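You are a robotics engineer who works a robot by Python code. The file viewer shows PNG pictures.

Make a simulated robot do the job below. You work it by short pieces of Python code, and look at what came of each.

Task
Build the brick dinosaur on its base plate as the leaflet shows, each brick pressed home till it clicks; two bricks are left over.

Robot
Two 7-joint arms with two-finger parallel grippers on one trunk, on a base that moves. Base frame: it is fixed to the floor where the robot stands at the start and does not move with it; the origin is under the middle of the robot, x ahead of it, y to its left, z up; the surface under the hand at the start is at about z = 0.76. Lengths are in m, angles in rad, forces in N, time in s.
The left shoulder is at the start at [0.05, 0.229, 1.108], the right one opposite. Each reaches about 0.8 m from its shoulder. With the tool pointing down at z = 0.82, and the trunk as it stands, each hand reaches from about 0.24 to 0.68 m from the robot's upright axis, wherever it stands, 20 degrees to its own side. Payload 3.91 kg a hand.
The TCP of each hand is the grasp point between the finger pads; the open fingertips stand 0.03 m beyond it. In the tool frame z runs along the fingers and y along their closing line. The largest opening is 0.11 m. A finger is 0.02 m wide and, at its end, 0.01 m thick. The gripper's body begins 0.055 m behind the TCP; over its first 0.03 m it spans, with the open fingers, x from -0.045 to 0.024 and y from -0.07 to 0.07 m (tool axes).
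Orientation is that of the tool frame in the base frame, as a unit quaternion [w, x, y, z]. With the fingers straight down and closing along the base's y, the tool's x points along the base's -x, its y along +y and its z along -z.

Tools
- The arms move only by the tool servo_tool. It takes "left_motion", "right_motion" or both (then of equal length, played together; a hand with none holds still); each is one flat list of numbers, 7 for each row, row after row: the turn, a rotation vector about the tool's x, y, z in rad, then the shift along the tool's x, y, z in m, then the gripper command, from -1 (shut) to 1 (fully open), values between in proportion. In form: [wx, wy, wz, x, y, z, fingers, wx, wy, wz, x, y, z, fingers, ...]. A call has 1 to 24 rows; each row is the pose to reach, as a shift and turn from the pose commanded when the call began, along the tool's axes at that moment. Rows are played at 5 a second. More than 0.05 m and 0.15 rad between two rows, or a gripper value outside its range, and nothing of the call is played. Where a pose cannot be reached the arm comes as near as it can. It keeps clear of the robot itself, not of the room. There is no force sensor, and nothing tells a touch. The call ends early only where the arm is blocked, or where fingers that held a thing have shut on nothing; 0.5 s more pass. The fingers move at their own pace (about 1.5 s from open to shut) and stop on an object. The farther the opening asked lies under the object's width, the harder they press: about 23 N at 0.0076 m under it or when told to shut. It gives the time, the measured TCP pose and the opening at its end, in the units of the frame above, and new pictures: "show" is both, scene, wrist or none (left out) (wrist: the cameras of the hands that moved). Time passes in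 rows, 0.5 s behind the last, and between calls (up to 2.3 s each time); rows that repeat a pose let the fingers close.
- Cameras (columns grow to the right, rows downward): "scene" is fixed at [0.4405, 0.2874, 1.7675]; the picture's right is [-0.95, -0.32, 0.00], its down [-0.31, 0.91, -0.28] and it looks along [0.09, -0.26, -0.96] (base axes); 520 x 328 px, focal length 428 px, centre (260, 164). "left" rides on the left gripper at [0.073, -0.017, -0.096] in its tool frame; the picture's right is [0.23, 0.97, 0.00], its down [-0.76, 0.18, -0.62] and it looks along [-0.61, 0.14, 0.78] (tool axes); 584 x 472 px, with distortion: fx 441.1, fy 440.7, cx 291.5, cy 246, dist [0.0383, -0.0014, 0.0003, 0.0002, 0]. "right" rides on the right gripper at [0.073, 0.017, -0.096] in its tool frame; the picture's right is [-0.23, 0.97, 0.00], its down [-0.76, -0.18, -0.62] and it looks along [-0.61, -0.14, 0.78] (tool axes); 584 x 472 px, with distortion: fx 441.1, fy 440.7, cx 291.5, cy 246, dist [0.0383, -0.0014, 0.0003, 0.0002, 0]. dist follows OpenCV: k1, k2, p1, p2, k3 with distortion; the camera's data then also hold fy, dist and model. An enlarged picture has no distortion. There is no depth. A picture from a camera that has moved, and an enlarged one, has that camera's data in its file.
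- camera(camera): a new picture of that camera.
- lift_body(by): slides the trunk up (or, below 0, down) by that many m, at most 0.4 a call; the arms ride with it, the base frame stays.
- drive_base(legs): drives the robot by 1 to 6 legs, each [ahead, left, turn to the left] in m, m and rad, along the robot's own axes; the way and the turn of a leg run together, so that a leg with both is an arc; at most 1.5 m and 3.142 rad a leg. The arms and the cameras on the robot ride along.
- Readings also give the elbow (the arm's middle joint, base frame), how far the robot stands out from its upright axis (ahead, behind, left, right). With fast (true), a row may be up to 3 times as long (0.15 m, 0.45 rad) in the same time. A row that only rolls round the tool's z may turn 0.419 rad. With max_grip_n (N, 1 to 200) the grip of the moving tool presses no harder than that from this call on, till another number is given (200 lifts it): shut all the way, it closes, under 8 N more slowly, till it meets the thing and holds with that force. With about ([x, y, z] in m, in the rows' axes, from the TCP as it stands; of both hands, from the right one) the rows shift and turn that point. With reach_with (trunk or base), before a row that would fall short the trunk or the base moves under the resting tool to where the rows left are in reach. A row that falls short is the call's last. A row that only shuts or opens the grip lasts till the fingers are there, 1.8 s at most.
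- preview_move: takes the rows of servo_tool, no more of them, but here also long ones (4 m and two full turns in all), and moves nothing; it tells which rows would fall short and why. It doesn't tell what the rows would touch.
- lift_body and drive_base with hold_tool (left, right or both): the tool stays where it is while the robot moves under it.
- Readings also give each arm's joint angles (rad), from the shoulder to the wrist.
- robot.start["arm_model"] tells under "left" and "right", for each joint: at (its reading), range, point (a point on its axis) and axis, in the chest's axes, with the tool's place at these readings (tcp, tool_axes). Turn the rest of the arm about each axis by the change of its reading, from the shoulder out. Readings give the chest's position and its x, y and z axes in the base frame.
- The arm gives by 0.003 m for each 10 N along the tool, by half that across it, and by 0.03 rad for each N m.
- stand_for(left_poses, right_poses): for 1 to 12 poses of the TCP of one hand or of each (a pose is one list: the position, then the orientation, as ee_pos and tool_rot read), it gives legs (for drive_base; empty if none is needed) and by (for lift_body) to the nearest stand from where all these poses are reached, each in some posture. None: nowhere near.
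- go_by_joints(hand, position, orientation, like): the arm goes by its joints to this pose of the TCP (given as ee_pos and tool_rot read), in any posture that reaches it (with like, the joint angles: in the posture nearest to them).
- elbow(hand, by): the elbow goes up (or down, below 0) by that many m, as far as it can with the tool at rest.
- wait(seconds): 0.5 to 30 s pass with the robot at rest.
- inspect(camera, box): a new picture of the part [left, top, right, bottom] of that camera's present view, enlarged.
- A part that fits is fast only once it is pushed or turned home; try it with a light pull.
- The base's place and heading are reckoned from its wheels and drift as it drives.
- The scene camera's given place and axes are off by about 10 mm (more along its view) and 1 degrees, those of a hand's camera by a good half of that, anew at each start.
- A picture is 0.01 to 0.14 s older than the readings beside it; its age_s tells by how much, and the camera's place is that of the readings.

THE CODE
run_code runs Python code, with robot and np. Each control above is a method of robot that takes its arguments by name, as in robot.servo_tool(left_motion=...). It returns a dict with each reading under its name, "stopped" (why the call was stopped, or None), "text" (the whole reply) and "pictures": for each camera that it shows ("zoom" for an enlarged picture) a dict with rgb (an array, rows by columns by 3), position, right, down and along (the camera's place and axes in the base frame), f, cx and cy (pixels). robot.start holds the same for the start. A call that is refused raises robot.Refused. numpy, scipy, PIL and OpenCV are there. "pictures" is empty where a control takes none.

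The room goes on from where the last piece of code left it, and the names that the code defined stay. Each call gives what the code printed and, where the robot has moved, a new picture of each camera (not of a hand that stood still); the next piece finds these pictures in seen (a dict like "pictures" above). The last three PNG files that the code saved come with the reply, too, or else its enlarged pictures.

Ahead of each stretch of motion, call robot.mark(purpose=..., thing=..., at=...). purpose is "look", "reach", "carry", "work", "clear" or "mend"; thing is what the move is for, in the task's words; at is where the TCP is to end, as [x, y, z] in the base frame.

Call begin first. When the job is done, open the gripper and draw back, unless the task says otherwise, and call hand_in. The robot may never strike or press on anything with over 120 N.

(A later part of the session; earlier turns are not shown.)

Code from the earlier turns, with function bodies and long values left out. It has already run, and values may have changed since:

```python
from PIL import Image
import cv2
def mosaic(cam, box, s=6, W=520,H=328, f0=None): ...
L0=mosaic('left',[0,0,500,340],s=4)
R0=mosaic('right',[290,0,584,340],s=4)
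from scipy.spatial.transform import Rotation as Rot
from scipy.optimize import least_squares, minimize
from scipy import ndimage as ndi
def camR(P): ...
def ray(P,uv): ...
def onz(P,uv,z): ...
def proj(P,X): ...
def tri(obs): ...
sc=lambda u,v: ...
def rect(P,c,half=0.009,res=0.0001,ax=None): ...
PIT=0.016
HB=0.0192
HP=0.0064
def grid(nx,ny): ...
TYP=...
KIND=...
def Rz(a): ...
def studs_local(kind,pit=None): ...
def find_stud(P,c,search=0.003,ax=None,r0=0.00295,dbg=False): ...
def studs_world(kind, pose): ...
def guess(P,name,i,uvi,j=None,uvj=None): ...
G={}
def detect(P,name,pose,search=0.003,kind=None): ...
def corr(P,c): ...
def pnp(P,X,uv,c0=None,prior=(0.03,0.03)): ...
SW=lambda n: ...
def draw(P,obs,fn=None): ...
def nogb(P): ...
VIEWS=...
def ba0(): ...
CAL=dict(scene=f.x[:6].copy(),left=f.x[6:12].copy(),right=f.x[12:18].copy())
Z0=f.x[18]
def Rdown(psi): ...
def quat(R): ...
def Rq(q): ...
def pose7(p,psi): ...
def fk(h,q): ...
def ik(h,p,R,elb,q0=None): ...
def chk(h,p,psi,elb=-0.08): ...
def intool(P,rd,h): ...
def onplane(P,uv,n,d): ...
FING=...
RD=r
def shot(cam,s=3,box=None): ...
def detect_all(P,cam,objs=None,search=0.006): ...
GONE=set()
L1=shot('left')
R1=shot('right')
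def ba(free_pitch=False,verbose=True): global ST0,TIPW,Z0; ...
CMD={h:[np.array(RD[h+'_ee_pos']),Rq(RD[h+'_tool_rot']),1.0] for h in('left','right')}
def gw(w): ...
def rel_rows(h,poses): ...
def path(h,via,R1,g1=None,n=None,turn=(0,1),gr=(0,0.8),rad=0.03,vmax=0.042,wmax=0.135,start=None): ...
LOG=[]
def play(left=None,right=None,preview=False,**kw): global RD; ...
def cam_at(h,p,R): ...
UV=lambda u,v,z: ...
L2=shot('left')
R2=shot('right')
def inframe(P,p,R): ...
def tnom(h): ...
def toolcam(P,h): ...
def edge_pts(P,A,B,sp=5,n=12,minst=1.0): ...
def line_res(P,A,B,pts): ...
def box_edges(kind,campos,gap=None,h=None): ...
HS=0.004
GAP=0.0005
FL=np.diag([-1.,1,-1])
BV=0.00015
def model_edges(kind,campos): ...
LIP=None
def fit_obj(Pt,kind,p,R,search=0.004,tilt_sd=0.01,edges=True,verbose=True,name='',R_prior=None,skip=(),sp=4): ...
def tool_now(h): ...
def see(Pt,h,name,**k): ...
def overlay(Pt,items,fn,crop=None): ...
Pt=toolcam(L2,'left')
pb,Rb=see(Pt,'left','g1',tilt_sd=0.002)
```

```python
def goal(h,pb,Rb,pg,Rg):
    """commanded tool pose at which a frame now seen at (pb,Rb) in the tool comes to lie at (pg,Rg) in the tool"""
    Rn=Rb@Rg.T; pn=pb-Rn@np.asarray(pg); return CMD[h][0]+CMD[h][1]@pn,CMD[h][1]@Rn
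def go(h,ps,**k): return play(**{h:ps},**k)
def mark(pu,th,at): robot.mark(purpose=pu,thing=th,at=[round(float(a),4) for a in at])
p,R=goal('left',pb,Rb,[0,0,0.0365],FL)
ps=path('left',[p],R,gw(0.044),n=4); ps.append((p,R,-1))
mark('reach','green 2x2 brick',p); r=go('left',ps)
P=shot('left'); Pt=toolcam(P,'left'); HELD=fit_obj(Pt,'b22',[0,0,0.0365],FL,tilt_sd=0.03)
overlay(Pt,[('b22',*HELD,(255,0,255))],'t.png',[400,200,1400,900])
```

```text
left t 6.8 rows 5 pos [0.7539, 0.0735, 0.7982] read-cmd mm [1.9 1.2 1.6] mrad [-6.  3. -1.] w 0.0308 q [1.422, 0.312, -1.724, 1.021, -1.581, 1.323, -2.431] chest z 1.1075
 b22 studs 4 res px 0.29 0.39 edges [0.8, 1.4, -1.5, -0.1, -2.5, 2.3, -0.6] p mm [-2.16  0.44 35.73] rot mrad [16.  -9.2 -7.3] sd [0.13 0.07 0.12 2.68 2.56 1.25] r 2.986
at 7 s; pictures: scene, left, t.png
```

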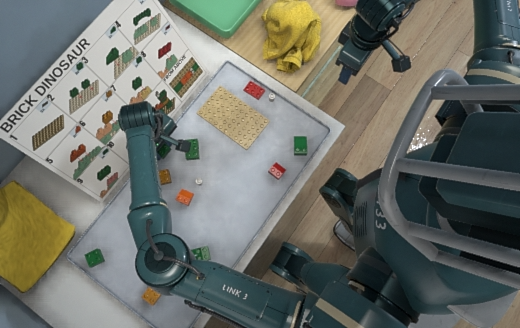

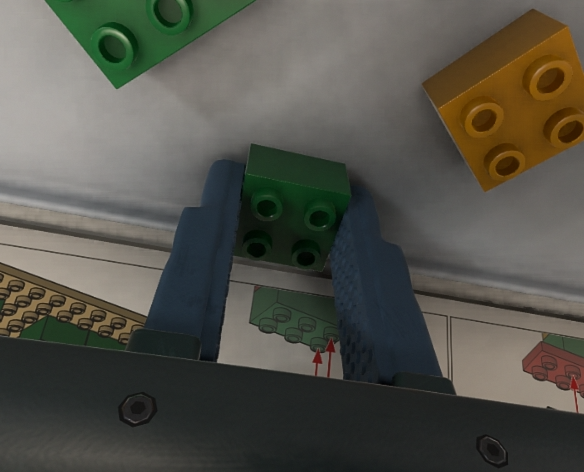

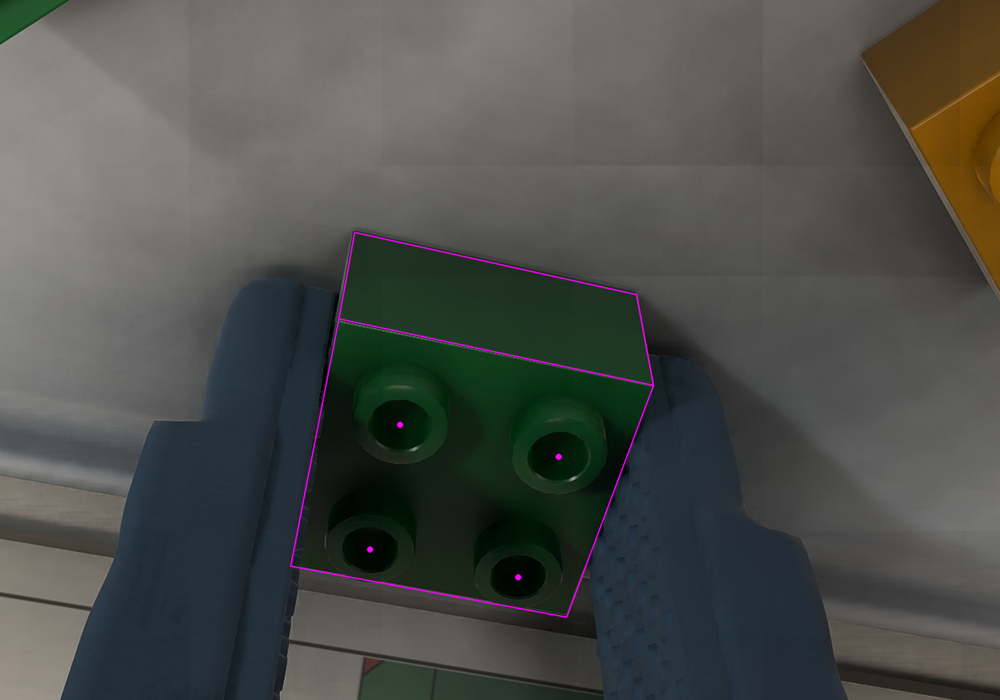

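```python
fit_obj(Pt,'b22',*HELD,tilt_sd=0.03,edges=False,R_prior=FL)
see(Pt,'left','y',tilt_sd=0.03,edges=False,R_prior=FL@Rz(G['y'][3]-G['g1'][3]))
def zoomavg(cam,box,n=4):
    zs=[robot.inspect(camera=cam,box=box)['pictures']['zoom'] for _ in range(n)]
    z=dict(zs[0]); z['_f']=np.mean([a['rgb'].astype(np.float32) for a in zs],0); z['rgb']=z['_f']; return z
Z=zoomavg('left',[225,135,365,280]); Zt=toolcam(Z,'left')
pb,Rb=fit_obj(Zt,'b22',*HELD,tilt_sd=0.03,edges=False,R_prior=FL)
Qb=inframe(Zt,pb,Rb)
for A,B in model_edges('b22',Qb['position']):
    q=edge_pts(Qb,A,B,sp=6); print((A*1e3).round(1),(B*1e3).round(1),line_res(Qb,A,B,q).round(1))
Image.fromarray(np.clip((Z['rgb']/255)**0.6*330,0,255).astype(np.uint8)).resize((1168,944),Image.BICUBIC).save('t.png')
```

```text
b22 studs 4 res px 0.27 0.27 edges [] p mm [-2.29  0.47 35.81] rot mrad [ 16.5 -11.9  -7.3] sd [0.15 0.07 0.13 2.88 2.83 1.27] r 2.973
y b22 studs 4 res px 0.02 0.02 edges [] p mm [45.39 51.77 35.16] rot mrad [ 4.6 -7.9  2.5] sd [0.06 0.1  0.1  2.26 2.21 0.93] r 2.941
 b22 studs 4 res px 0.15 0.17 edges [] p mm [-2.53  0.37 35.89] rot mrad [ 10.5 -18.6  -7.3] sd [0.14 0.07 0.12 2.56 2.51 1.18] r 2.997
[-15.7 -15.7  19. ] [ 15.7 -15.7  19. ] [ 3.8  3.   5.3  5.  -4.  -4.3  2.4  0.6  0.1 -1.  -1.6]
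[-15.7 -15.7   0.2] [-15.7 -15.7  19. ] [1.1 1.1 1.2 1.2 1.2 1.2 1.2 4.  4.1 4.2 4.3 4.5]
[ 15.7 -15.7  19. ] [15.7 15.7 19. ] [-3.2 -3.3  0.3 -2.3 -3.4 -3.3 -3.3 -3.3 -3.3 -0.7 -1.2 -2.2]
[15.7 15.7 19. ] [-15.7  15.7  19. ] [-1.8 -1.6  5.7  0.8  3.1  0.4  2.3  0.3  1.5  0.3  5.4  1.2]
[-15.7  15.7  19. ] [-15.7 -15.7  19. ] [-2.7 -2.7 -2.8 -2.9 -2.9 -2.9 -3.  -3.  -3.1 -3.1 -3.1 -3.1]
[-15.7  15.7   0.2] [-15.7 -15.7   0.2] [4.6 4.5 4.6 4.6 4.6 4.7 4.5 4.5 4.6 4.6 4.6 4.7]
[-15.7  15.7   0.2] [-15.7  15.7  19. ] [-0.6 -0.5 -0.5 -2.5 -2.3 -2.2 -2.1 -2.  -2.1 -1.9 -1.7 -1.7]
at 7 s; pictures: t.png
```

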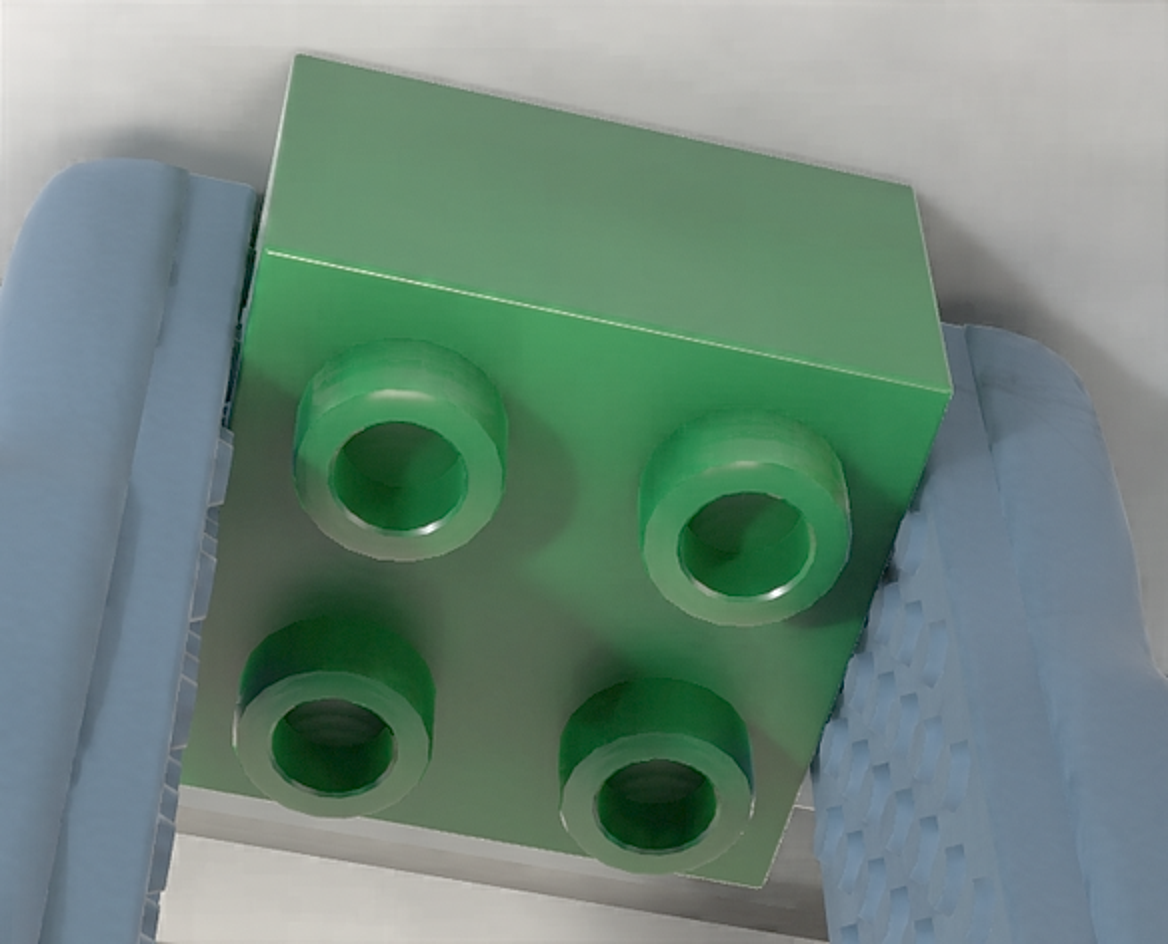

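```python
def model_edges(kind,campos):
    if kind=='cyl': return []
    nx,ny=TYP[kind][2]; h=TYP[kind][1]-BV; a=nx*PIT/2-0.00025; b=ny*PIT/2-0.00025; E=[]
    c=[(-a,-b),(a,-b),(a,b),(-a,b)]
    vis=[campos[1]<-b-0.004,campos[0]>a+0.004,campos[1]>b+0.004,campos[0]<-a-0.004]
    slope=kind in('s22','s32')
    for i in range(4):
        p,q=c[i],c[(i+1)%4]
        held_side=HELDMODE and (i%2==0)==(abs(campos[0])>abs(campos[1]))
        if not held_side:
            if vis[i]:
                if not(kind=='arch' and i%2==0): E.append((np.r_[p,BV],np.r_[q,BV]))
            elif not slope or i==1: E.append((np.r_[p,h],np.r_[q,h]))
        if vis[i]!=vis[i-1] and not(slope and p[0]<0) and h>0.01 and not(HELDMODE and np.dot(p,campos[:2])<0): E.append((np.r_[p,BV],np.r_[p,h]))
    return E
HELDMODE=False
def fit_held(Pt,kind,p,R,**k):
    global HELDMODE
    HELDMODE=True
    try: return fit_obj(Pt,kind,p,R,name='held',**{'tilt_sd':0.015,'sp':6,**k})
    finally: HELDMODE=False
HELD=fit_held(Zt,'b22',*HELD,R_prior=FL)
py,Ry=see(Pt,'left','y',tilt_sd=0.003,edges=False)
# places in the plate's frame (x away from the robot): centre of the brick's bottom, yaw
SLOT=dict(g1=([.016,0,HP],0),g2=([-.048,0,HP],0),gs=([.056,0,HP],np.pi),arch=([-.016,0,HP+HB],0),oA=([.016,0,HP+2*HB],np.pi),oB=([-.016,0,HP+2*HB],np.pi),
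  y=([-.048,0,HP+2*HB],0),g3=([-.048,0,HP+3*HB],0),red=([-.056,0,HP+4*HB],0),g32=([-.056,0,2*HP+4*HB],0),wL=([-.04,.008,2*HP+5*HB],0),wR=([-.04,-.008,2*HP+5*HB],0))
OFF=dict(left=np.array([.002,.001,.001]),right=np.zeros(3))
def world_goal(h,pw,Rw,pg,Rg):
    R=Rw@Rg.T; return np.asarray(pw)-R@np.asarray(pg)-OFF[h],R
def slot_world(s,up=0):
    g=G['plate']; return g[:3]+Rz(g[3])@np.array(SLOT[s][0])+[0,0,up],Rz(g[3]+SLOT[s][1])
GONE.add('g1')
p,R=world_goal('left',*slot_world('g1',0.012),HELD[0],FL)
p0=CMD['left'][0]
ps=path('left',[p0+[0,0,0.055],np.r_[p[:2],p0[2]+0.055],p],R,rad=0.03,turn=(0.2,0.9))
mark('carry','green 2x2 brick (hind leg)',p-[0,0,0.012]); r=go('left',ps)
```

```text
held b22 studs 3 res px 0.14 0.14 edges [0.7, -1.1, -1.1] p mm [-2.34  0.37 35.72] rot mrad [ 11.1 -16.   -5.9] sd [0.14 0.07 0.13 3.02 2.92 1.53] r 2.975
y b22 studs 4 res px 0.04 0.05 edges [] p mm [45.4  51.79 35.16] rot mrad [-1.1  0.1 -1.5] sd [0.05 0.09 0.09 1.81 1.78 0.87] r 2.94
left t 9.5 rows 11 pos [0.6297, -0.0723, 0.8173] read-cmd mm [ 0.1 -2.9  2.2] mrad [-6.  1. -0.] w 0.0308 q [1.443, 0.003, -1.726, 1.114, -1.614, 1.37, -2.044] chest z 1.1075
at 9 s; pictures: scene, left
```

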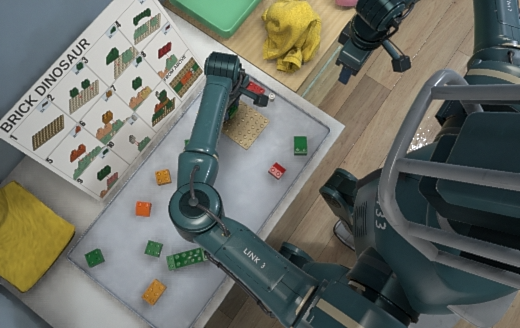

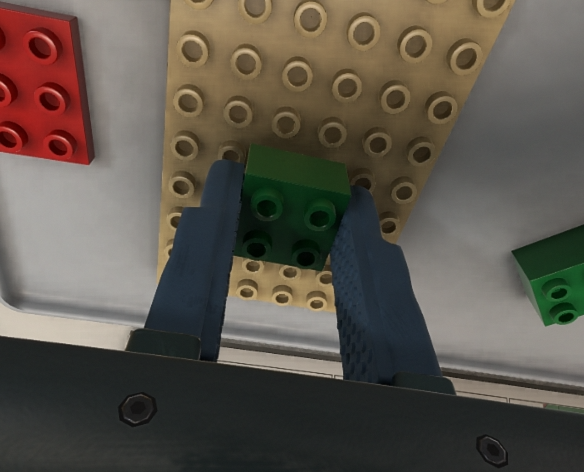

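```python
def rel_slot(HELD,PLT,s):
    pp,Rp=PLT; ps_=pp+Rp@np.array(SLOT[s][0]); Rs=Rp@Rz(SLOT[s][1])
    d=Rp.T@(HELD[0]-ps_); w=Rp.T@Rot.from_matrix(HELD[1]@Rs.T).as_rotvec()
    print('>> brick - place (plate axes) mm',(d*1e3).round(2),'mrad',(w*1e3).round(1)); return d,w
P=shot('left'); Pt=toolcam(P,'left')
PLT=see(Pt,'left','plate',edges=False,search=0.006)
Zt=toolcam(zoomavg('left',[225,135,365,280]),'left')
HELD=fit_held(Zt,'b22',*HELD,R_prior=FL); fit_held(Zt,'b22',*HELD,R_prior=FL,edges=False)
rel_slot(HELD,PLT,'g1')
overlay(Pt,[('b22',*HELD,(255,0,255)),('base',*PLT,(0,0,255))],'t.png')
Rr=mosaic('right',[470,120,584,310],s=6); Image.fromarray(Rr['rgb']).save('t2.png')
```

```text
plate base studs 26 res px 0.17 0.79 edges [] p mm [10.81  2.98 54.56] rot mrad [-0.6 -0.6 -1.8] sd [0.01 0.01 0.02 0.46 0.3  0.14] r 2.977
code7:17: RuntimeWarning: invalid value encountered in log
  g=np.log(im.max(2)*0.5+im.mean(2)*0.5+8); g=cv2.GaussianBlur(g,(0,0),1.0)
held b22 studs 4 res px 0.3 0.45 edges [1.2, -1.6, 2.2, -0.2] p mm [-2.14  0.42 35.71] rot mrad [14.8 -8.5 -7.9] sd [0.12 0.06 0.11 2.43 2.25 1.15] r 2.976
held b22 studs 4 res px 0.32 0.33 edges [] p mm [-2.28  0.45 35.82] rot mrad [ 15.1 -11.1  -8.2] sd [0.13 0.07 0.12 2.65 2.61 1.17] r 2.978
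>> brick - place (plate axes) mm [-3.06 -2.43 12.46] mrad [ 9.5 -8.9 -6.4]
at 9 s; pictures: t.png, t2.png
```

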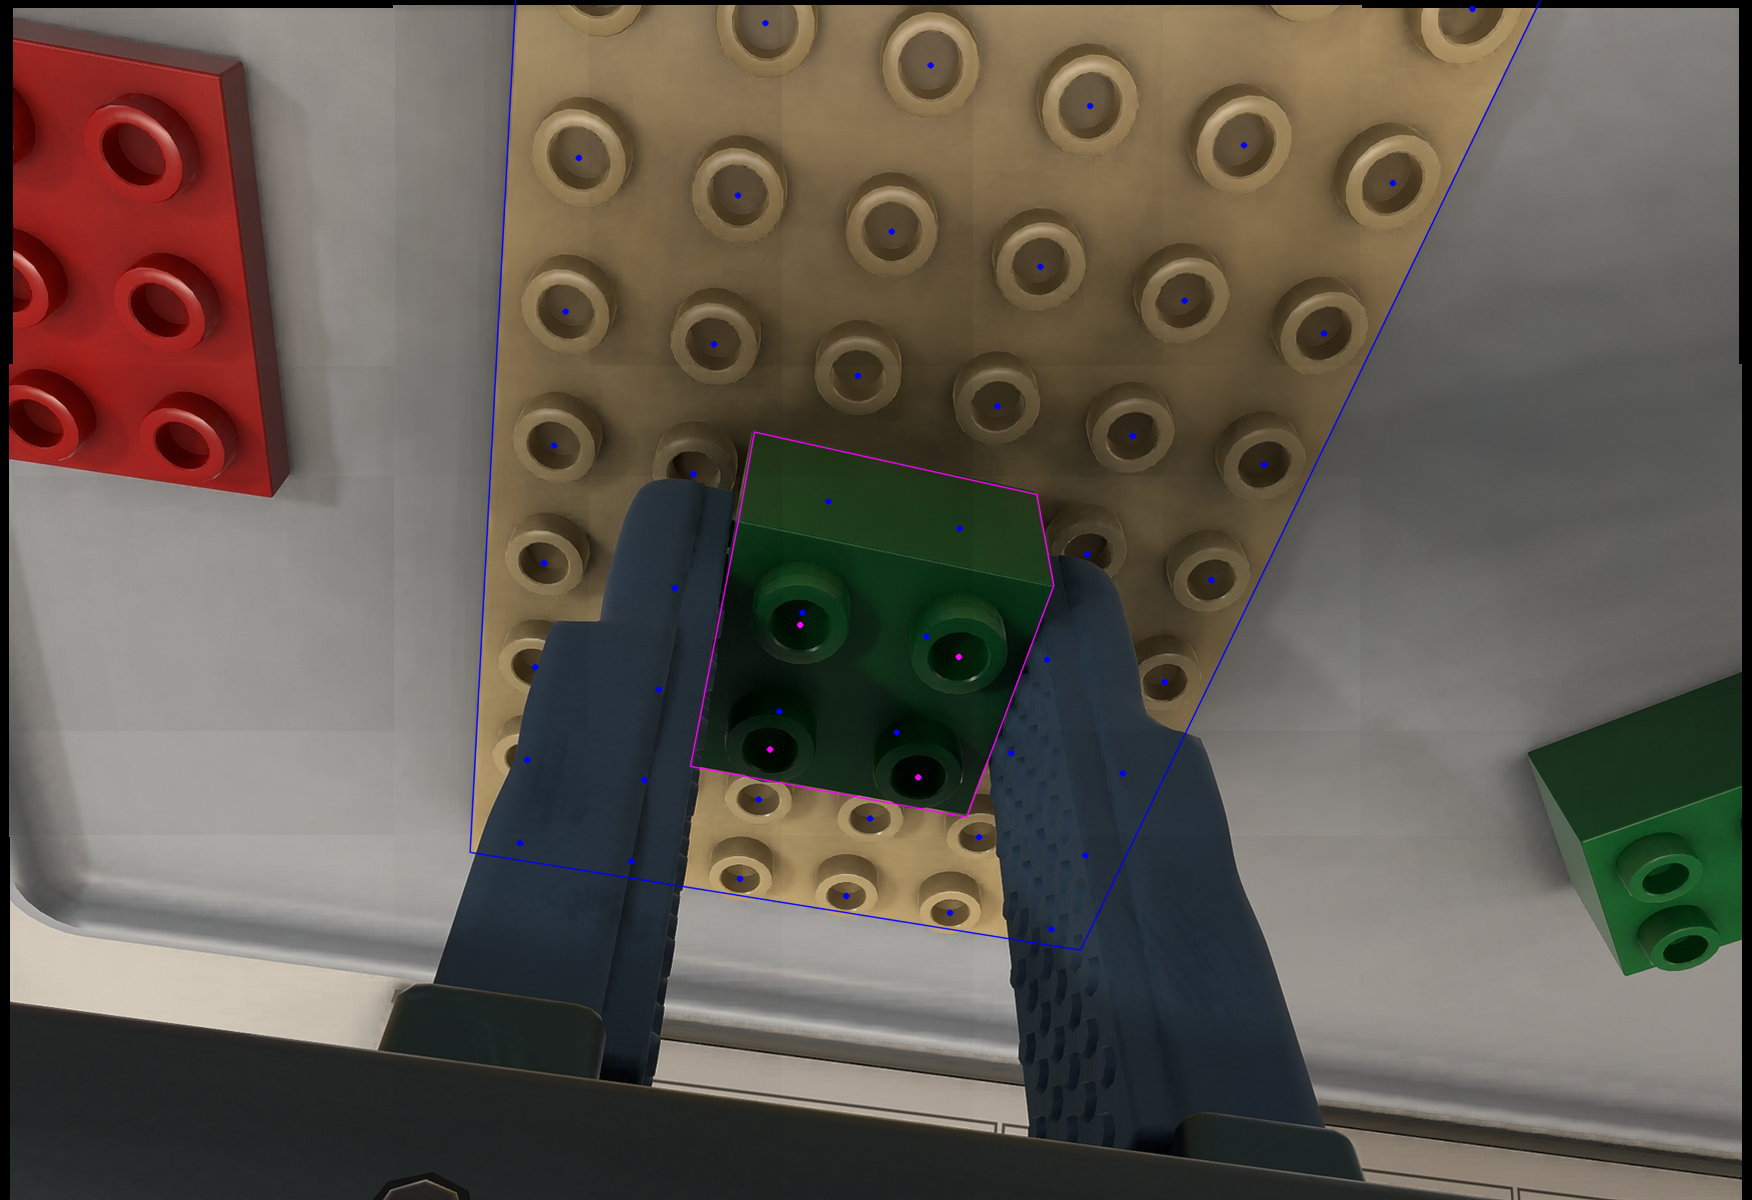

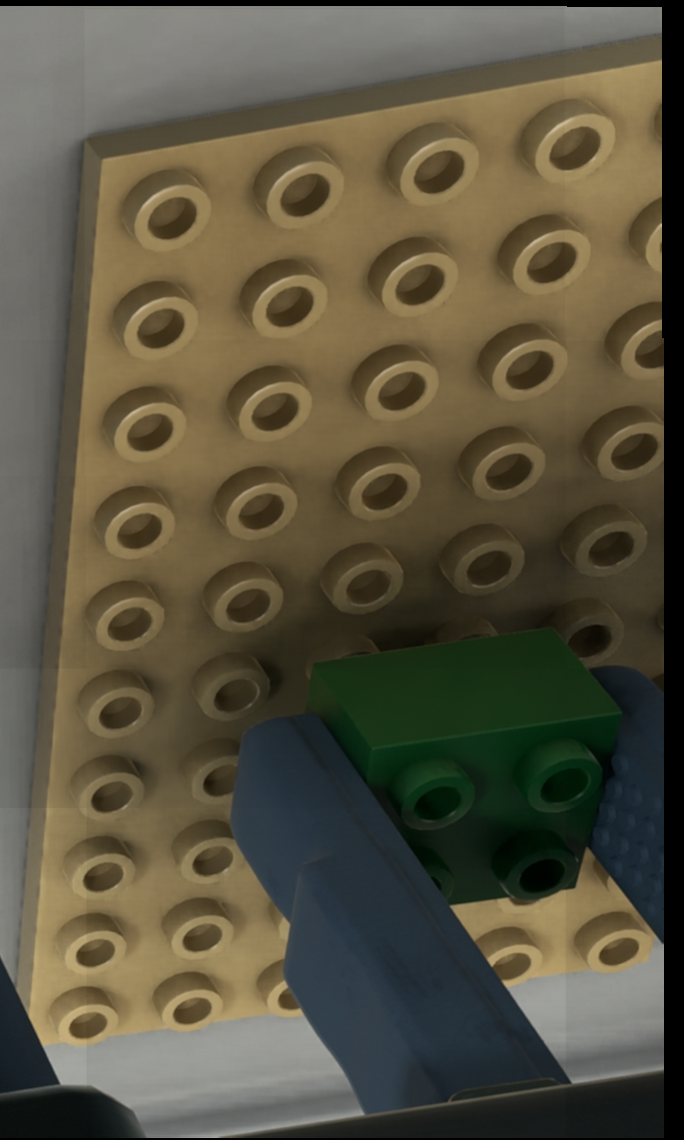

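```python
_rect=rect
def rect(P,c,half=0.009,res=0.0001,ax=None): return np.clip(_rect(P,c,half,res,ax),0,255)
def fit_multi(cams,kind,p,R,R_prior,tilt_sd=0.015,verbose=True):
    global HELDMODE
    SL=studs_local(kind)
    for it in range(2):
        D=[]
        for Pt in cams:
            ds=[(i,find_stud(Pt,p+R@X,0.0012,ax=R)) for i,X in enumerate(SL)]; ds=[(i,d) for i,d in ds if d]
            Qb=inframe(Pt,p,R); HELDMODE=True; E=model_edges(kind,Qb['position']); HELDMODE=False
            D.append((Pt,SL[[i for i,_ in ds]],np.array([d['uv'] for _,d in ds]).reshape(-1,2),E,[edge_pts(Qb,*e,sp=5) for e in E],np.linalg.norm(Qb['position'])/Pt['f']))
        def fun(x):
            R2=R@Rot.from_rotvec(x[3:]).as_matrix(); r=[]
            for Pt,X,uv,E,pts,k_ in D:
                Qb=inframe(Pt,p+x[:3],R2); r+=[line_res(Qb,A,B,q)*k_/0.00015 for (A,B),q in zip(E,pts)]+[((proj(Qb,X)-uv)*k_/0.00004).ravel()]
            return np.r_[np.concatenate(r),Rot.from_matrix(R_prior.T@R2).as_rotvec()/[tilt_sd,tilt_sd,0.2]]
        f=least_squares(fun,np.zeros(6),x_scale=0.001,loss='soft_l1'); p=p+f.x[:3]; R=R@Rot.from_rotvec(f.x[3:]).as_matrix()
    if verbose:
        for Pt,X,uv,E,pts,k_ in D:
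            Qb=inframe(Pt,p,R); print('  stud res mm',(np.linalg.norm(proj(Qb,X)-uv,axis=1)*k_*1e3).round(2),'edge',[round(float(np.median(line_res(Qb,A,B,q))*k_*1e3),2) for (A,B),q in zip(E,pts) if len(q)>3])
        print('multi p mm',(p*1e3).round(2),'rot',(Rot.from_matrix(R_prior.T@R).as_rotvec()*1e3).round(1))
    return p,R
def other_in(Po,PLo,PL):
    Qp=inframe(Po,*PLo); return inframe(Qp,-PL[1].T@PL[0],PL[1].T)
Rt=toolcam(Rr,'right'); PLR=see(Rt,'right','plate',edges=False)
Ro=other_in(Rt,PLR,PLT)
H2=fit_multi([Zt,Ro],'b22',*HELD,FL); rel_slot(H2,PLT,'g1');
Image.fromarray(Rr['rgb'][::3,::3]).save('t.png')
```

```text
plate base studs 33 res px 0.14 0.68 edges [] p mm [-190.12  178.54  217.95] rot mrad [-1.1  2.2 -0.4] sd [0.05 0.03 0.05 0.32 0.25 0.13] r 2.925
  stud res mm [0.06 0.11 0.03 0.24] edge [0.16, -0.0, -0.04, -0.04]
  stud res mm [0.13 0.04] edge [-0.19, 0.23, -0.1]
multi p mm [-1.7   0.09 35.53] rot [ 2.6  0.1 -6.9]
>> brick - place (plate axes) mm [-3.5  -2.76 12.65] mrad [-2.7 -0.4 -5.4]
at 9 s; pictures: t.png
```

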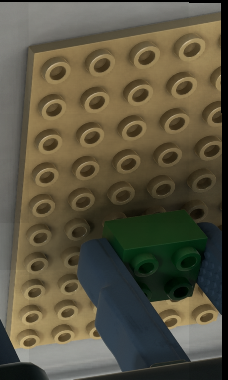

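```python
HELD=H2
def slot_goal(h,s,d=(0,0,0),Rg=None):
    pp,Rp=PLT; return goal(h,pp+Rp@(np.array(SLOT[s][0])+d),Rp@Rz(SLOT[s][1]),HELD[0],HELD[1] if Rg is None else Rg)
p,R=slot_goal('left','g1',(0,0,0.006))
r=go('left',path('left',[p],R,n=3))
def plate_now(h,box=None,s=3):
    global PLT,Pt
    Pt=toolcam(shot(h,s,box),h); PLT=see(Pt,h,'plate',edges=False,search=0.005); return PLT
def blank(): Image.fromarray(np.zeros((8,8,3),np.uint8)).save('t.png')
plate_now('left'); rel_slot(HELD,PLT,'g1'); blank()
```

```text
left t 10.3 rows 3 pos [0.6323, -0.0676, 0.8086] read-cmd mm [-1.5  0.3  0.1] mrad [-11.   2.  -6.] w 0.0308 q [1.431, 0.005, -1.731, 1.098, -1.62, 1.358, -2.059] chest z 1.1075
plate base studs 26 res px 0.22 0.57 edges [] p mm [13.72  0.06 47.53] rot mrad [-2.6 -1.5 -1.4] sd [0.01 0.01 0.02 0.43 0.28 0.13] r 2.982
>> brick - place (plate axes) mm [-0.58  0.11  5.59] mrad [-2.6  0.3 -5.8]
at 10 s; pictures: scene, left, t.png
```

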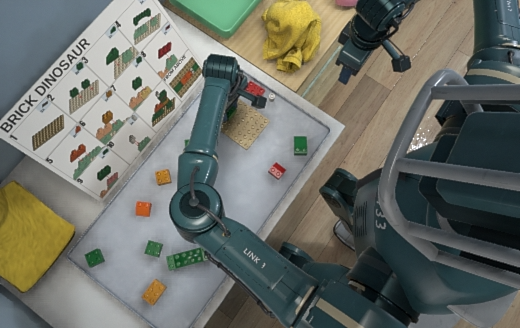

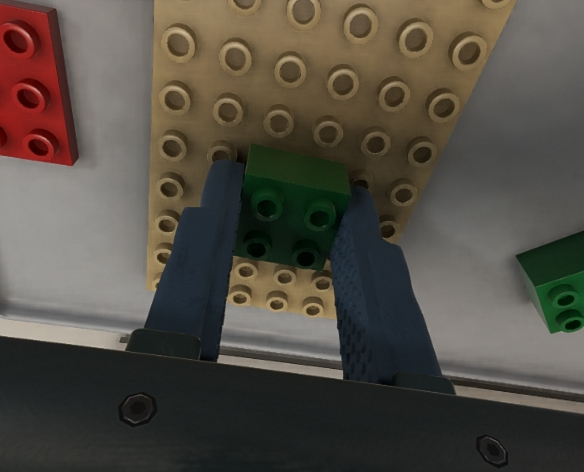

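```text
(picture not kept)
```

```python
ps=[(*slot_goal('left','g1',(0,0,z)),-1) for z in(0.005,0.0035,0.0015,-0.001,-0.003)]
mark('work','green 2x2 brick (hind leg)',ps[-1][0]); r=go('left',ps)
def held_now(h,kind,**k):
    global Zt
    box=[215,115,385,290] if h=='left' else [190,100,360,275]
    Zt=toolcam(zoomavg(h,box,3),h); return fit_held(Zt,kind,*HELD,**{'tilt_sd':0.001,**k})
def side(kind,H,s):
    Rr=mosaic('right',[470,120,584,310],s=6); Rt=toolcam(Rr,'right'); PLR=see(Rt,'right','plate',edges=False)
    H2=fit_multi([Zt,other_in(Rt,PLR,PLT)],kind,*H,FL); rel_slot(H2,PLT,s); Image.fromarray(Rr['rgb']).save('t.png'); return H2
plate_now('left'); H=held_now('left','b22'); rel_slot(H,PLT,'g1'); side('b22',H,'g1');
```

```text
left t 11.6 rows 5 pos [0.6351, -0.0683, 0.8085] read-cmd mm [ 0.8 -0.   8.6] mrad [-3. -1. -2.] w 0.0309 q [1.429, -0.007, -1.735, 1.075, -1.621, 1.361, -2.061] chest z 1.1082
plate base studs 26 res px 0.22 0.51 edges [] p mm [15.22 -1.   46.05] rot mrad [0.5 1.  0. ] sd [0.01 0.01 0.02 0.4  0.27 0.13] r 2.979
held b22 studs 4 res px 0.3 1.12 edges [2.2, -0.8, 0.3, -0.3] p mm [-1.82  0.17 35.53] rot mrad [ 0.6 -0.4 -2.6] sd [0.09 0.03 0.12 0.95 0.91 1.16] r 2.97
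>> brick - place (plate axes) mm [1.   1.31 4.17] mrad [ 5.  -3.   0.1]
plate base studs 33 res px 0.15 0.58 edges [] p mm [-191.28  177.79  218.44] rot mrad [-0.4  1.5 -0.6] sd [0.05 0.03 0.05 0.32 0.25 0.13] r 2.929
  stud res mm [0.03 0.08 0.03 0.19] edge [0.27, -0.07, -0.04, -0.02]
  stud res mm [0.1  0.04 0.04] edge [-0.18, -0.04, -0.08]
multi p mm [-1.71  0.11 35.46] rot [ 1.1  0.9 -9.6]
>> brick - place (plate axes) mm [0.88 1.24 4.24] mrad [ 3.  -1.8 -0.1]
at 12 s; pictures: scene, t.png
```

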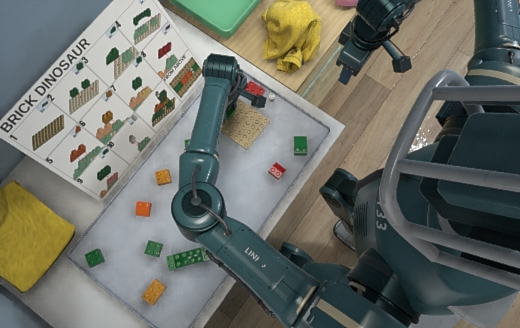

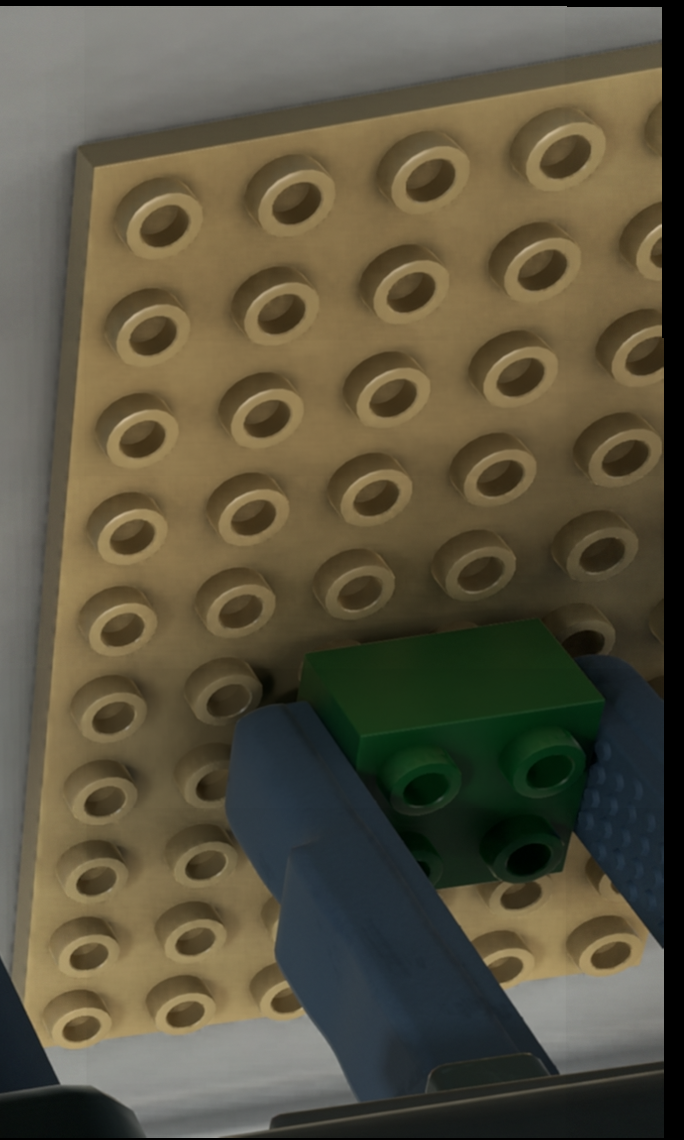

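```python
def toolpose_in_plate(PL):
    pp,Rp=PL; return -Rp.T@pp*1e3,Rot.from_matrix(Rp.T@FL).as_rotvec()*1e3
a=see(toolcam(R2,'right'),'right','plate',edges=False); print(toolpose_in_plate(a))
print(toolpose_in_plate(PLR))
a=see(toolcam(shot('right'),'right'),'right','plate',edges=False); print(toolpose_in_plate(a))
print(RD['text']); blank()
```

```text
plate base studs 49 res px 0.05 0.2 edges [] p mm [-189.83  178.3   218.73] rot mrad [-1.2  0.3 -0.4] sd [0.08 0.05 0.09 0.51 0.41 0.2 ] r 2.888
(array([-184.3424, -183.7897,  218.8805]), array([ 0.879 ,  1.6688, 28.3099]))
(array([-184.5931, -183.9443,  218.1986]), array([ 0.4453,  1.7772, 28.3349]))
plate base studs 31 res px 0.11 0.28 edges [] p mm [-191.28  177.76  218.54] rot mrad [-0.5  1.5 -0.3] sd [0.09 0.05 0.1  0.63 0.5  0.26] r 2.886
(array([-186.072 , -183.1222,  218.6012]), array([ 0.1531,  0.4876, 28.2489]))
t: 11.6
left_ee_pos: [0.6351, -0.0683, 0.8085]
left_tool_rot: [0.001, 0.158, 0.987, 0.001]
left_width: 0.0309
left_joint angles: [1.429, -0.007, -1.735, 1.075, -1.621, 1.361, -2.061]
left_elbow: [0.5659, 0.2169, 1.059]
right_ee_pos: [0.3839, -0.1794, 0.9805]
right_tool_rot: [-0.001, 0.149, 0.989, 0.0]
right_width: 0.0524
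right_joint angles: [1.482, 1.117, -1.211, 2.395, -1.386, 1.791, -1.852]
right_elbow: [0.2122, -0.4136, 1.1012]
left joints allow a turn about the tool's z of: [0.873, -5.061]
trunk travel left (down, up): [-0.328, 0.175]
robot x, y, heading: [0.1633, 0.1234, -0.302]
stands out: [0.552, 0.295, 0.295, 0.561]
chest position: [0.1603, 0.1239, 1.1082]
chest axes: [[0.9554, -0.2953, 0.0014], [0.2953, 0.9554, -0.0004], [-0.0012, 0.0008, 1.0]]
at 12 s; pictures: t.png
```

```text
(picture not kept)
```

```python
def nudge(h,ds,g=-1):
    A=CMD[h][1]@PLT[1]; return [(CMD[h][0]+A@np.array(d)*1e-3,CMD[h][1],g) for d in ds]
ps=nudge('left',[(0,0,3),(0,0,5.7),(-.3,-.4,6),(-.6,-.8,6),(-.9,-1.2,6)])
r=go('left',ps)
def trunk(h='right'):
    a=see(toolcam(shot(h),h),h,'plate',edges=False,verbose=False); print('resting hand',toolpose_in_plate(a))
plate_now('left'); rel_slot(HELD,PLT,'g1'); trunk(); blank()
```

```text
left t 13.0 rows 5 pos [0.6335, -0.0713, 0.808] read-cmd mm [ 0.4 -2.2  2.1] mrad [-2. -3.  1.] w 0.0308 q [1.431, -0.01, -1.737, 1.075, -1.623, 1.365, -2.056] chest z 1.1078
plate base studs 26 res px 0.22 0.46 edges [] p mm [15.21 -1.08 45.95] rot mrad [-2.4 -0.4  1.2] sd [0.01 0.01 0.02 0.4  0.27 0.13] r 2.978
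>> brick - place (plate axes) mm [0.86 1.27 4.08] mrad [ 9.6 -2.8  3.7]
resting hand (array([-185.5242, -182.4845,  218.5389]), array([ 0.2691,  1.5539, 28.4162]))
at 13 s; pictures: scene, t.png
```

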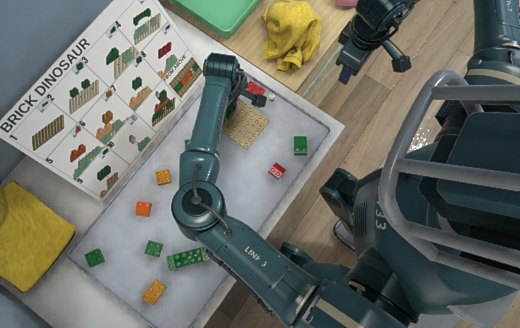

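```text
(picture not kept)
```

```python
Qs=np.array([[1.899,0.634,-1.504,1.496,-1.319,1.845,-2.236],[1.503,0.326,-1.707,1.058,-1.552,1.403,-2.412],[1.422,0.312,-1.724,1.021,-1.581,1.323,-2.431],[1.443,0.003,-1.726,1.114,-1.614,1.37,-2.044],[1.431,0.005,-1.731,1.098,-1.62,1.358,-2.059],[1.429,-0.007,-1.735,1.075,-1.621,1.361,-2.061],[1.431,-0.01,-1.737,1.075,-1.623,1.365,-2.056]])
CH=np.array([0.1616,0.1239,1.1076]); RCH=Rz(-np.arcsin(0.2951))
def fkw(h,q):
    p,R,pts=fk(h,q); return CH+RCH@p,RCH@R,CH+RCH@pts[3]
def jac(h,q,pt=np.array([0,0,0.036])):
    p,R,_=fkw(h,q); J=[]
    for i in range(7):
        p2,R2,_=fkw(h,q+np.eye(7)[i]*1e-5); J.append(np.r_[p2+R2@pt-p-R@pt,Rot.from_matrix(R2@R.T).as_rotvec()]/1e-5)
    return np.array(J).T
RP=Rz(G['plate'][3]); LL=[l for l in LOG if l[0]=='left']
for q,l in zip(Qs[1:],LL):
    p,R,e=fkw('left',q); print((RP.T@(p-l[1])*1e3).round(2),(RP.T@l[2]).round(1),(RP.T@(p-G['plate'][:3])*1e3).round(2),(Rot.from_matrix(RP.T@R@FL).as_rotvec()*1e3).round(1),e)
J=jac('left',Qs[-1]); print(np.vstack([RP.T@J[:3],RP.T@J[3:]]).round(3))
```

```text
[1.1  1.   1.39] [2.8 1.8 2.3] [ 85.26 173.19  82.51] [ 2.7 -0.6 22. ] [0.5865 0.3166 1.0846]
[-0.8   1.19  0.78] [1.4 1.8 1.6] [ 81.68 172.69  35.37] [-9.2  1.7 17.8] [0.5835 0.3131 1.0599]
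[-2.68 -1.56  0.73] [ 1.  -2.8  2.2] [ 9.4  -3.52 53.85] [-6.8  1.4  0.2] [0.5648 0.2193 1.065 ]
[-2.82 -0.76  0.31] [-1.5 -0.2  0.1] [12.78 -0.02 46.8 ] [-7.6  0.2  1. ] [0.5645 0.2201 1.0612]
[-0.84 -0.77  7.11] [0.8 0.2 8.6] [15.33 -0.18 45.01] [ 1.  -0.8  8.9] [0.5631 0.2166 1.0606]
[-0.25  0.27  1.61] [ 1.1 -1.9  2.1] [15.03 -0.37 45.51] [ 7.  -2.6 10.2] [0.5629 0.2157 1.0612]
[[ 0.336  0.257  0.042 -0.288 -0.195 -0.107  0.   ]
 [ 0.009  0.507 -0.268 -0.195 -0.105  0.199 -0.   ]
 [ 0.457 -0.038  0.266  0.009 -0.001  0.001 -0.   ]
 [ 0.027  0.139 -0.99  -0.14  -0.466  0.88  -0.003]
 [-1.     0.004 -0.017  0.162  0.86   0.475 -0.007]
 [-0.     0.99   0.139 -0.977  0.209  0.006  1.   ]]
at 13 s; pictures: none, as the robot has not moved
```

```python
def fkerr(h):
    p,R,e=fkw(h,np.array(RD[h+'_joint angles'])); p=p+[0,0,RD['chest position'][2]-CH[2]]
    print('   joints-cmd (plate axes) mm',(RP.T@(p-CMD[h][0])*1e3).round(2),'mrad',(RP.T@Rot.from_matrix(R@CMD[h][1].T).as_rotvec()*1e3).round(1))
ps=nudge('left',[(0,0,2),(-.3,-.4,2.7),(-.7,-1,2.7),(-.86,-1.27,2.5)])
mark('mend','green 2x2 brick (hind leg)',ps[-1][0]); r=go('left',ps); fkerr('left')
plate_now('left'); rel_slot(HELD,PLT,'g1'); trunk(); blank()
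```

```text
left t 13.9 rows 4 pos [0.6312, -0.0704, 0.8093] read-cmd mm [-0.7 -0.3  0.9] mrad [ 1. -1.  1.] w 0.0308 q [1.433, -0.01, -1.737, 1.082, -1.621, 1.367, -2.049] chest z 1.1077
   joints-cmd (plate axes) mm [-1.28  0.39  0.19] mrad [ 1.6 -0.9 -0.4]
plate base studs 26 res px 0.19 0.48 edges [] p mm [13.4   0.12 46.96] rot mrad [-0.6  0.8  2.1] sd [0.01 0.01 0.02 0.41 0.28 0.13] r 2.98
>> brick - place (plate axes) mm [-0.92  0.04  5.06] mrad [ 9.5 -1.7  2.8]
resting hand (array([-185.1537, -182.3725,  218.415 ]), array([ 0.4499,  2.1409, 28.4482]))
at 14 s; pictures: scene, t.png
```

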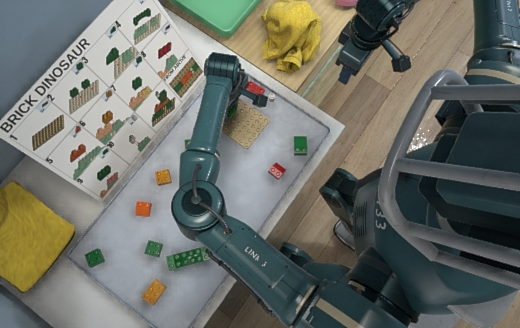

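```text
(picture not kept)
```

```python
ps=nudge('left',[(.7,0,-.2),(.8,0,-.8),(.8,0,-1.8),(.8,0,-3.2)])
mark('work','green 2x2 brick (hind leg)',ps[-1][0]); r=go('left',ps); fkerr('left')
plate_now('left'); rel_slot(HELD,PLT,'g1'); trunk(); blank()
```

```text
left t 14.9 rows 4 pos [0.6334, -0.0705, 0.8082] read-cmd mm [ 0.8 -0.2  3. ] mrad [-2. -3.  1.] w 0.0308 q [1.431, -0.01, -1.737, 1.079, -1.623, 1.365, -2.051] chest z 1.1078
   joints-cmd (plate axes) mm [-1.32  0.78  2.55] mrad [ 1.1 -2.   0.1]
plate base studs 27 res px 0.18 0.75 edges [] p mm [14.46 -0.57 45.94] rot mrad [-1.8 -0.4  1.4] sd [0.01 0.01 0.02 0.38 0.27 0.12] r 2.981
>> brick - place (plate axes) mm [0.12 0.76 4.06] mrad [ 9.  -2.8  3.6]
resting hand (array([-185.1599, -182.3356,  218.4728]), array([ 0.3229,  2.1459, 28.5827]))
at 15 s; pictures: scene, t.png
```

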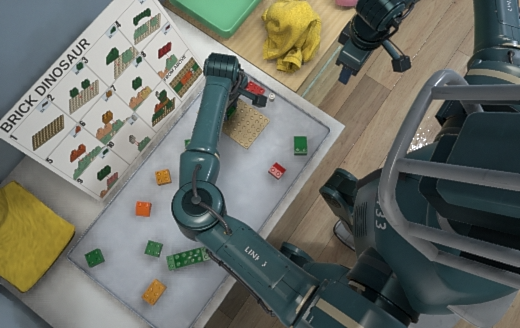

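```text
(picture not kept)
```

```python
ps=nudge('left',[(-.3,0,-2),(-.6,.15,-4),(-.9,.3,-6)])
mark('work','green 2x2 brick (hind leg)',ps[-1][0]); r=go('left',ps); fkerr('left')
plate_now('left'); rel_slot(HELD,PLT,'g1'); trunk(); H=held_now('left','b22'); rel_slot(H,PLT,'g1'); side('b22',H,'g1');
```

```text
left t 15.8 rows 3 pos [0.6319, -0.0698, 0.8064] read-cmd mm [ 0.1 -0.   7.2] mrad [-4. -7. -2.] w 0.0308 q [1.428, -0.012, -1.738, 1.077, -1.627, 1.358, -2.051] chest z 1.1088
   joints-cmd (plate axes) mm [-0.01 -0.75  7.97] mrad [-2.3 -6.1 -1. ]
plate base studs 26 res px 0.15 0.61 edges [] p mm [14.43  0.19 44.25] rot mrad [-1.7 -0.9  1.2] sd [0.01 0.01 0.02 0.4  0.27 0.13] r 2.978
>> brick - place (plate axes) mm [ 0.07 -0.01  2.43] mrad [ 7.6 -6.6  1.5]
resting hand (array([-185.6885, -182.2315,  218.6227]), array([ 0.411 ,  0.9592, 27.139 ]))
held b22 studs 3 res px 0.25 0.27 edges [1.3, -0.4, 0.3, -0.3] p mm [-1.89  0.23 35.56] rot mrad [-0.2 -0.1  1. ] sd [0.09 0.03 0.12 0.96 0.92 1.4 ] r 2.936
>> brick - place (plate axes) mm [0.27 0.13 2.4 ] mrad [ 7.4 -6.7  2.5]
plate base studs 34 res px 0.16 0.63 edges [] p mm [-190.76  177.06  218.4 ] rot mrad [-0.6  1.1  0.6] sd [0.04 0.03 0.05 0.3  0.23 0.12] r 2.928
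  stud res mm [0.04 0.08 0.03] edge [0.28, -0.05, -0.05, -0.02]
  stud res mm [0.08 0.02 0.04] edge [-0.19, -0.13, -0.11]
multi p mm [-1.68  0.05 35.34] rot [-3.6  1.5 -7.6]
>> brick - place (plate axes) mm [ 0.05 -0.06  2.62] mrad [ 1.4 -5.2  0.8]
at 16 s; pictures: scene, t.png
```

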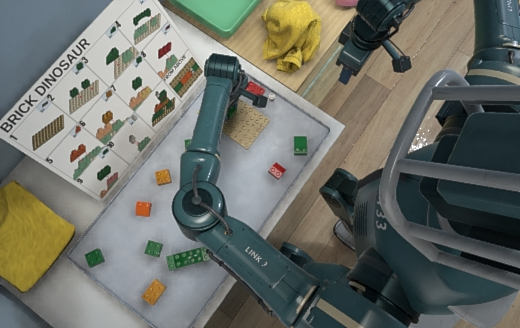

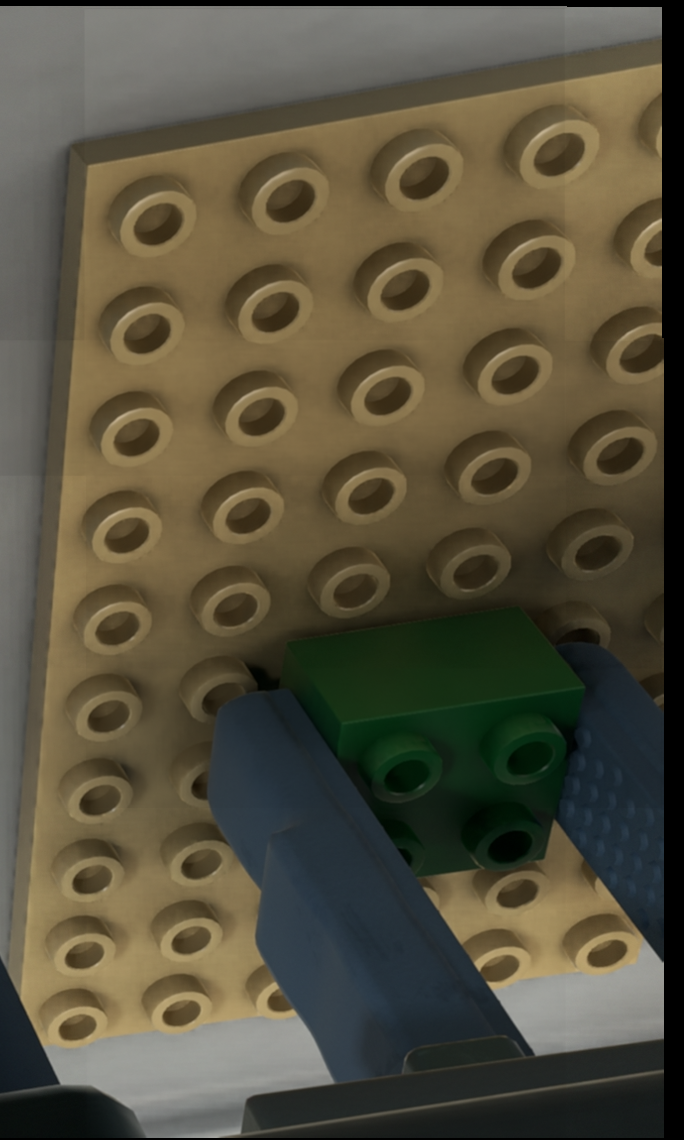

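```python
ps=nudge('left',[(-.4,.3,-2.5),(-.8,.6,-5)])
r=go('left',ps); fkerr('left')
plate_now('left'); rel_slot(HELD,PLT,'g1'); trunk(); H=held_now('left','b22'); rel_slot(H,PLT,'g1'); side('b22',H,'g1');
```

```text
left t 16.4 rows 2 pos [0.633, -0.0708, 0.8055] read-cmd mm [ 1.8 -1.9 11.3] mrad [-8. -2. -2.] w 0.0308 q [1.422, -0.012, -1.738, 1.072, -1.627, 1.354, -2.056] chest z 1.1088
   joints-cmd (plate axes) mm [ 0.78 -1.11 10.17] mrad [-5.2 -2.8 -1.1]
plate base studs 26 res px 0.18 0.67 edges [] p mm [14.4   0.24 42.32] rot mrad [-3.  -0.1  1. ] sd [0.01 0.01 0.02 0.39 0.26 0.12] r 2.979
>> brick - place (plate axes) mm [ 0.07 -0.02  0.45] mrad [ 4.3 -4.1  1.7]
resting hand (array([-185.9183, -182.0644,  218.7446]), array([ 0.0526,  0.8342, 27.0688]))
held b22 studs 3 res px 0.25 0.28 edges [0.1, -0.4, 0.3, -0.2] p mm [-1.88  0.23 35.55] rot mrad [-0.2 -0.1  1.1] sd [0.09 0.03 0.12 0.95 0.92 1.4 ] r 2.937
>> brick - place (plate axes) mm [0.25 0.11 0.44] mrad [ 4.1 -4.2  2.8]
plate base studs 34 res px 0.15 0.5 edges [] p mm [-190.97  176.99  218.51] rot mrad [-0.5  1.2  0.6] sd [0.04 0.03 0.05 0.3  0.23 0.12] r 2.928
  stud res mm [0.06 0.08 0.02 0.16] edge [0.27, -0.1, -0.02, -0.0]
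  stud res mm [0.1  0.07 0.05] edge [-0.23, -0.04, -0.05]
multi p mm [-1.67  0.1  35.25] rot [-1.  -1.  -5.4]
>> brick - place (plate axes) mm [ 0.04 -0.01  0.74] mrad [ 0.6 -5.2  3.1]
at 16 s; pictures: scene, t.png
```

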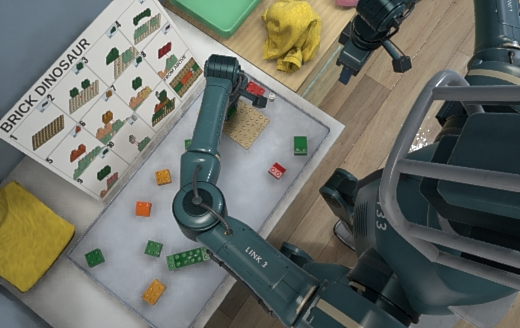

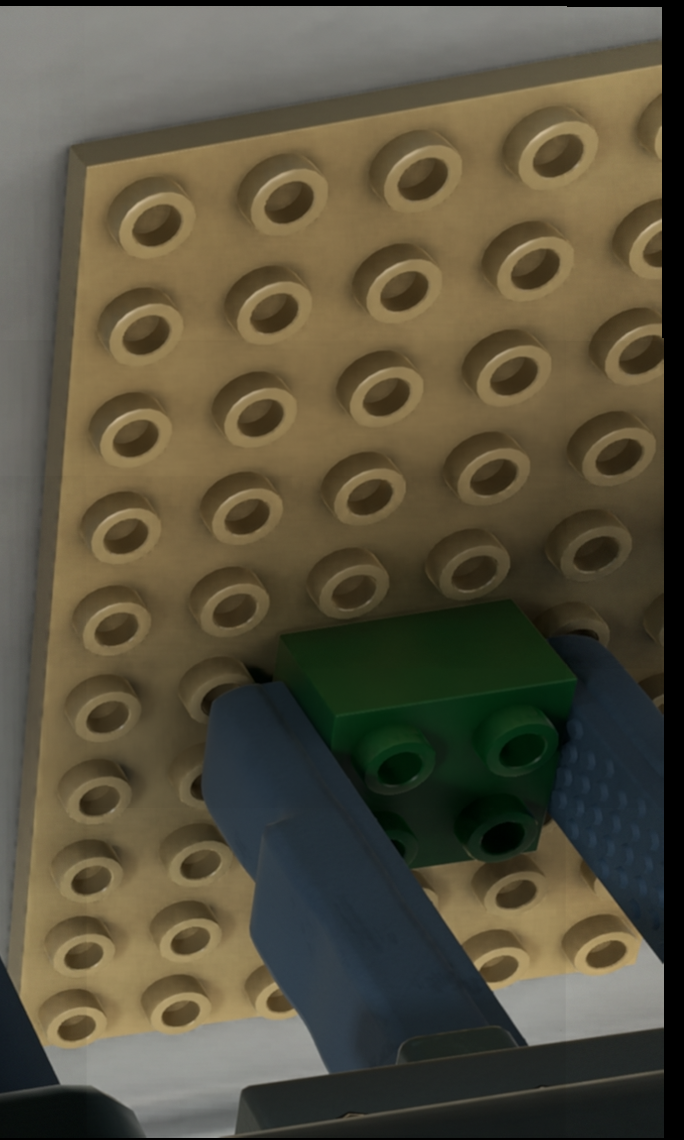

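```python
ps=nudge('left',[(-.3,.25,-2),(-.6,.5,-4)])
r=go('left',ps); fkerr('left')
plate_now('left'); rel_slot(HELD,PLT,'g1'); trunk(); H=held_now('left','b22'); rel_slot(H,PLT,'g1'); side('b22',H,'g1');
```

```text
left t 17.1 rows 2 pos [0.6329, -0.0707, 0.8055] read-cmd mm [ 2.1 -2.5 15.3] mrad [-6. -6. -2.] w 0.0308 q [1.422, -0.01, -1.738, 1.075, -1.63, 1.353, -2.054] chest z 1.1079
   joints-cmd (plate axes) mm [ 1.65 -1.1  13.22] mrad [-4.9 -5.3 -0.7]
plate base studs 26 res px 0.2 0.49 edges [] p mm [14.43  0.24 42.28] rot mrad [ 0.2 -0.2  1. ] sd [0.01 0.01 0.02 0.39 0.26 0.12] r 2.978
>> brick - place (plate axes) mm [ 0.08 -0.02  0.47] mrad [ 3.7 -7.6  1.7]
resting hand (array([-186.2255, -182.2516,  218.9195]), array([ 0.3516,  0.234 , 27.1223]))
held b22 studs 4 res px 0.38 0.92 edges [1.3, -0.7, 0.3, 0.0] p mm [-1.8   0.22 35.39] rot mrad [ 0.3 -0.6  0.5] sd [0.08 0.03 0.11 0.94 0.91 1.17] r 2.97
>> brick - place (plate axes) mm [0.18 0.1  0.62] mrad [ 4.  -8.2  2.2]
plate base studs 34 res px 0.15 0.58 edges [] p mm [-191.12  177.08  218.81] rot mrad [-2.1 -0.4  0.6] sd [0.04 0.03 0.05 0.3  0.23 0.12] r 2.928
  stud res mm [0.05 0.09 0.02 0.16] edge [0.28, -0.09, -0.01, -0.01]
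  stud res mm [0.08 0.05 0.06] edge [-0.22, -0.05, -0.04]
multi p mm [-1.69  0.08 35.27] rot [-1.9 -0.9 -6.5]
>> brick - place (plate axes) mm [ 0.07 -0.03  0.73] mrad [-0.8 -8.6  2. ]
at 17 s; pictures: scene, t.png
```

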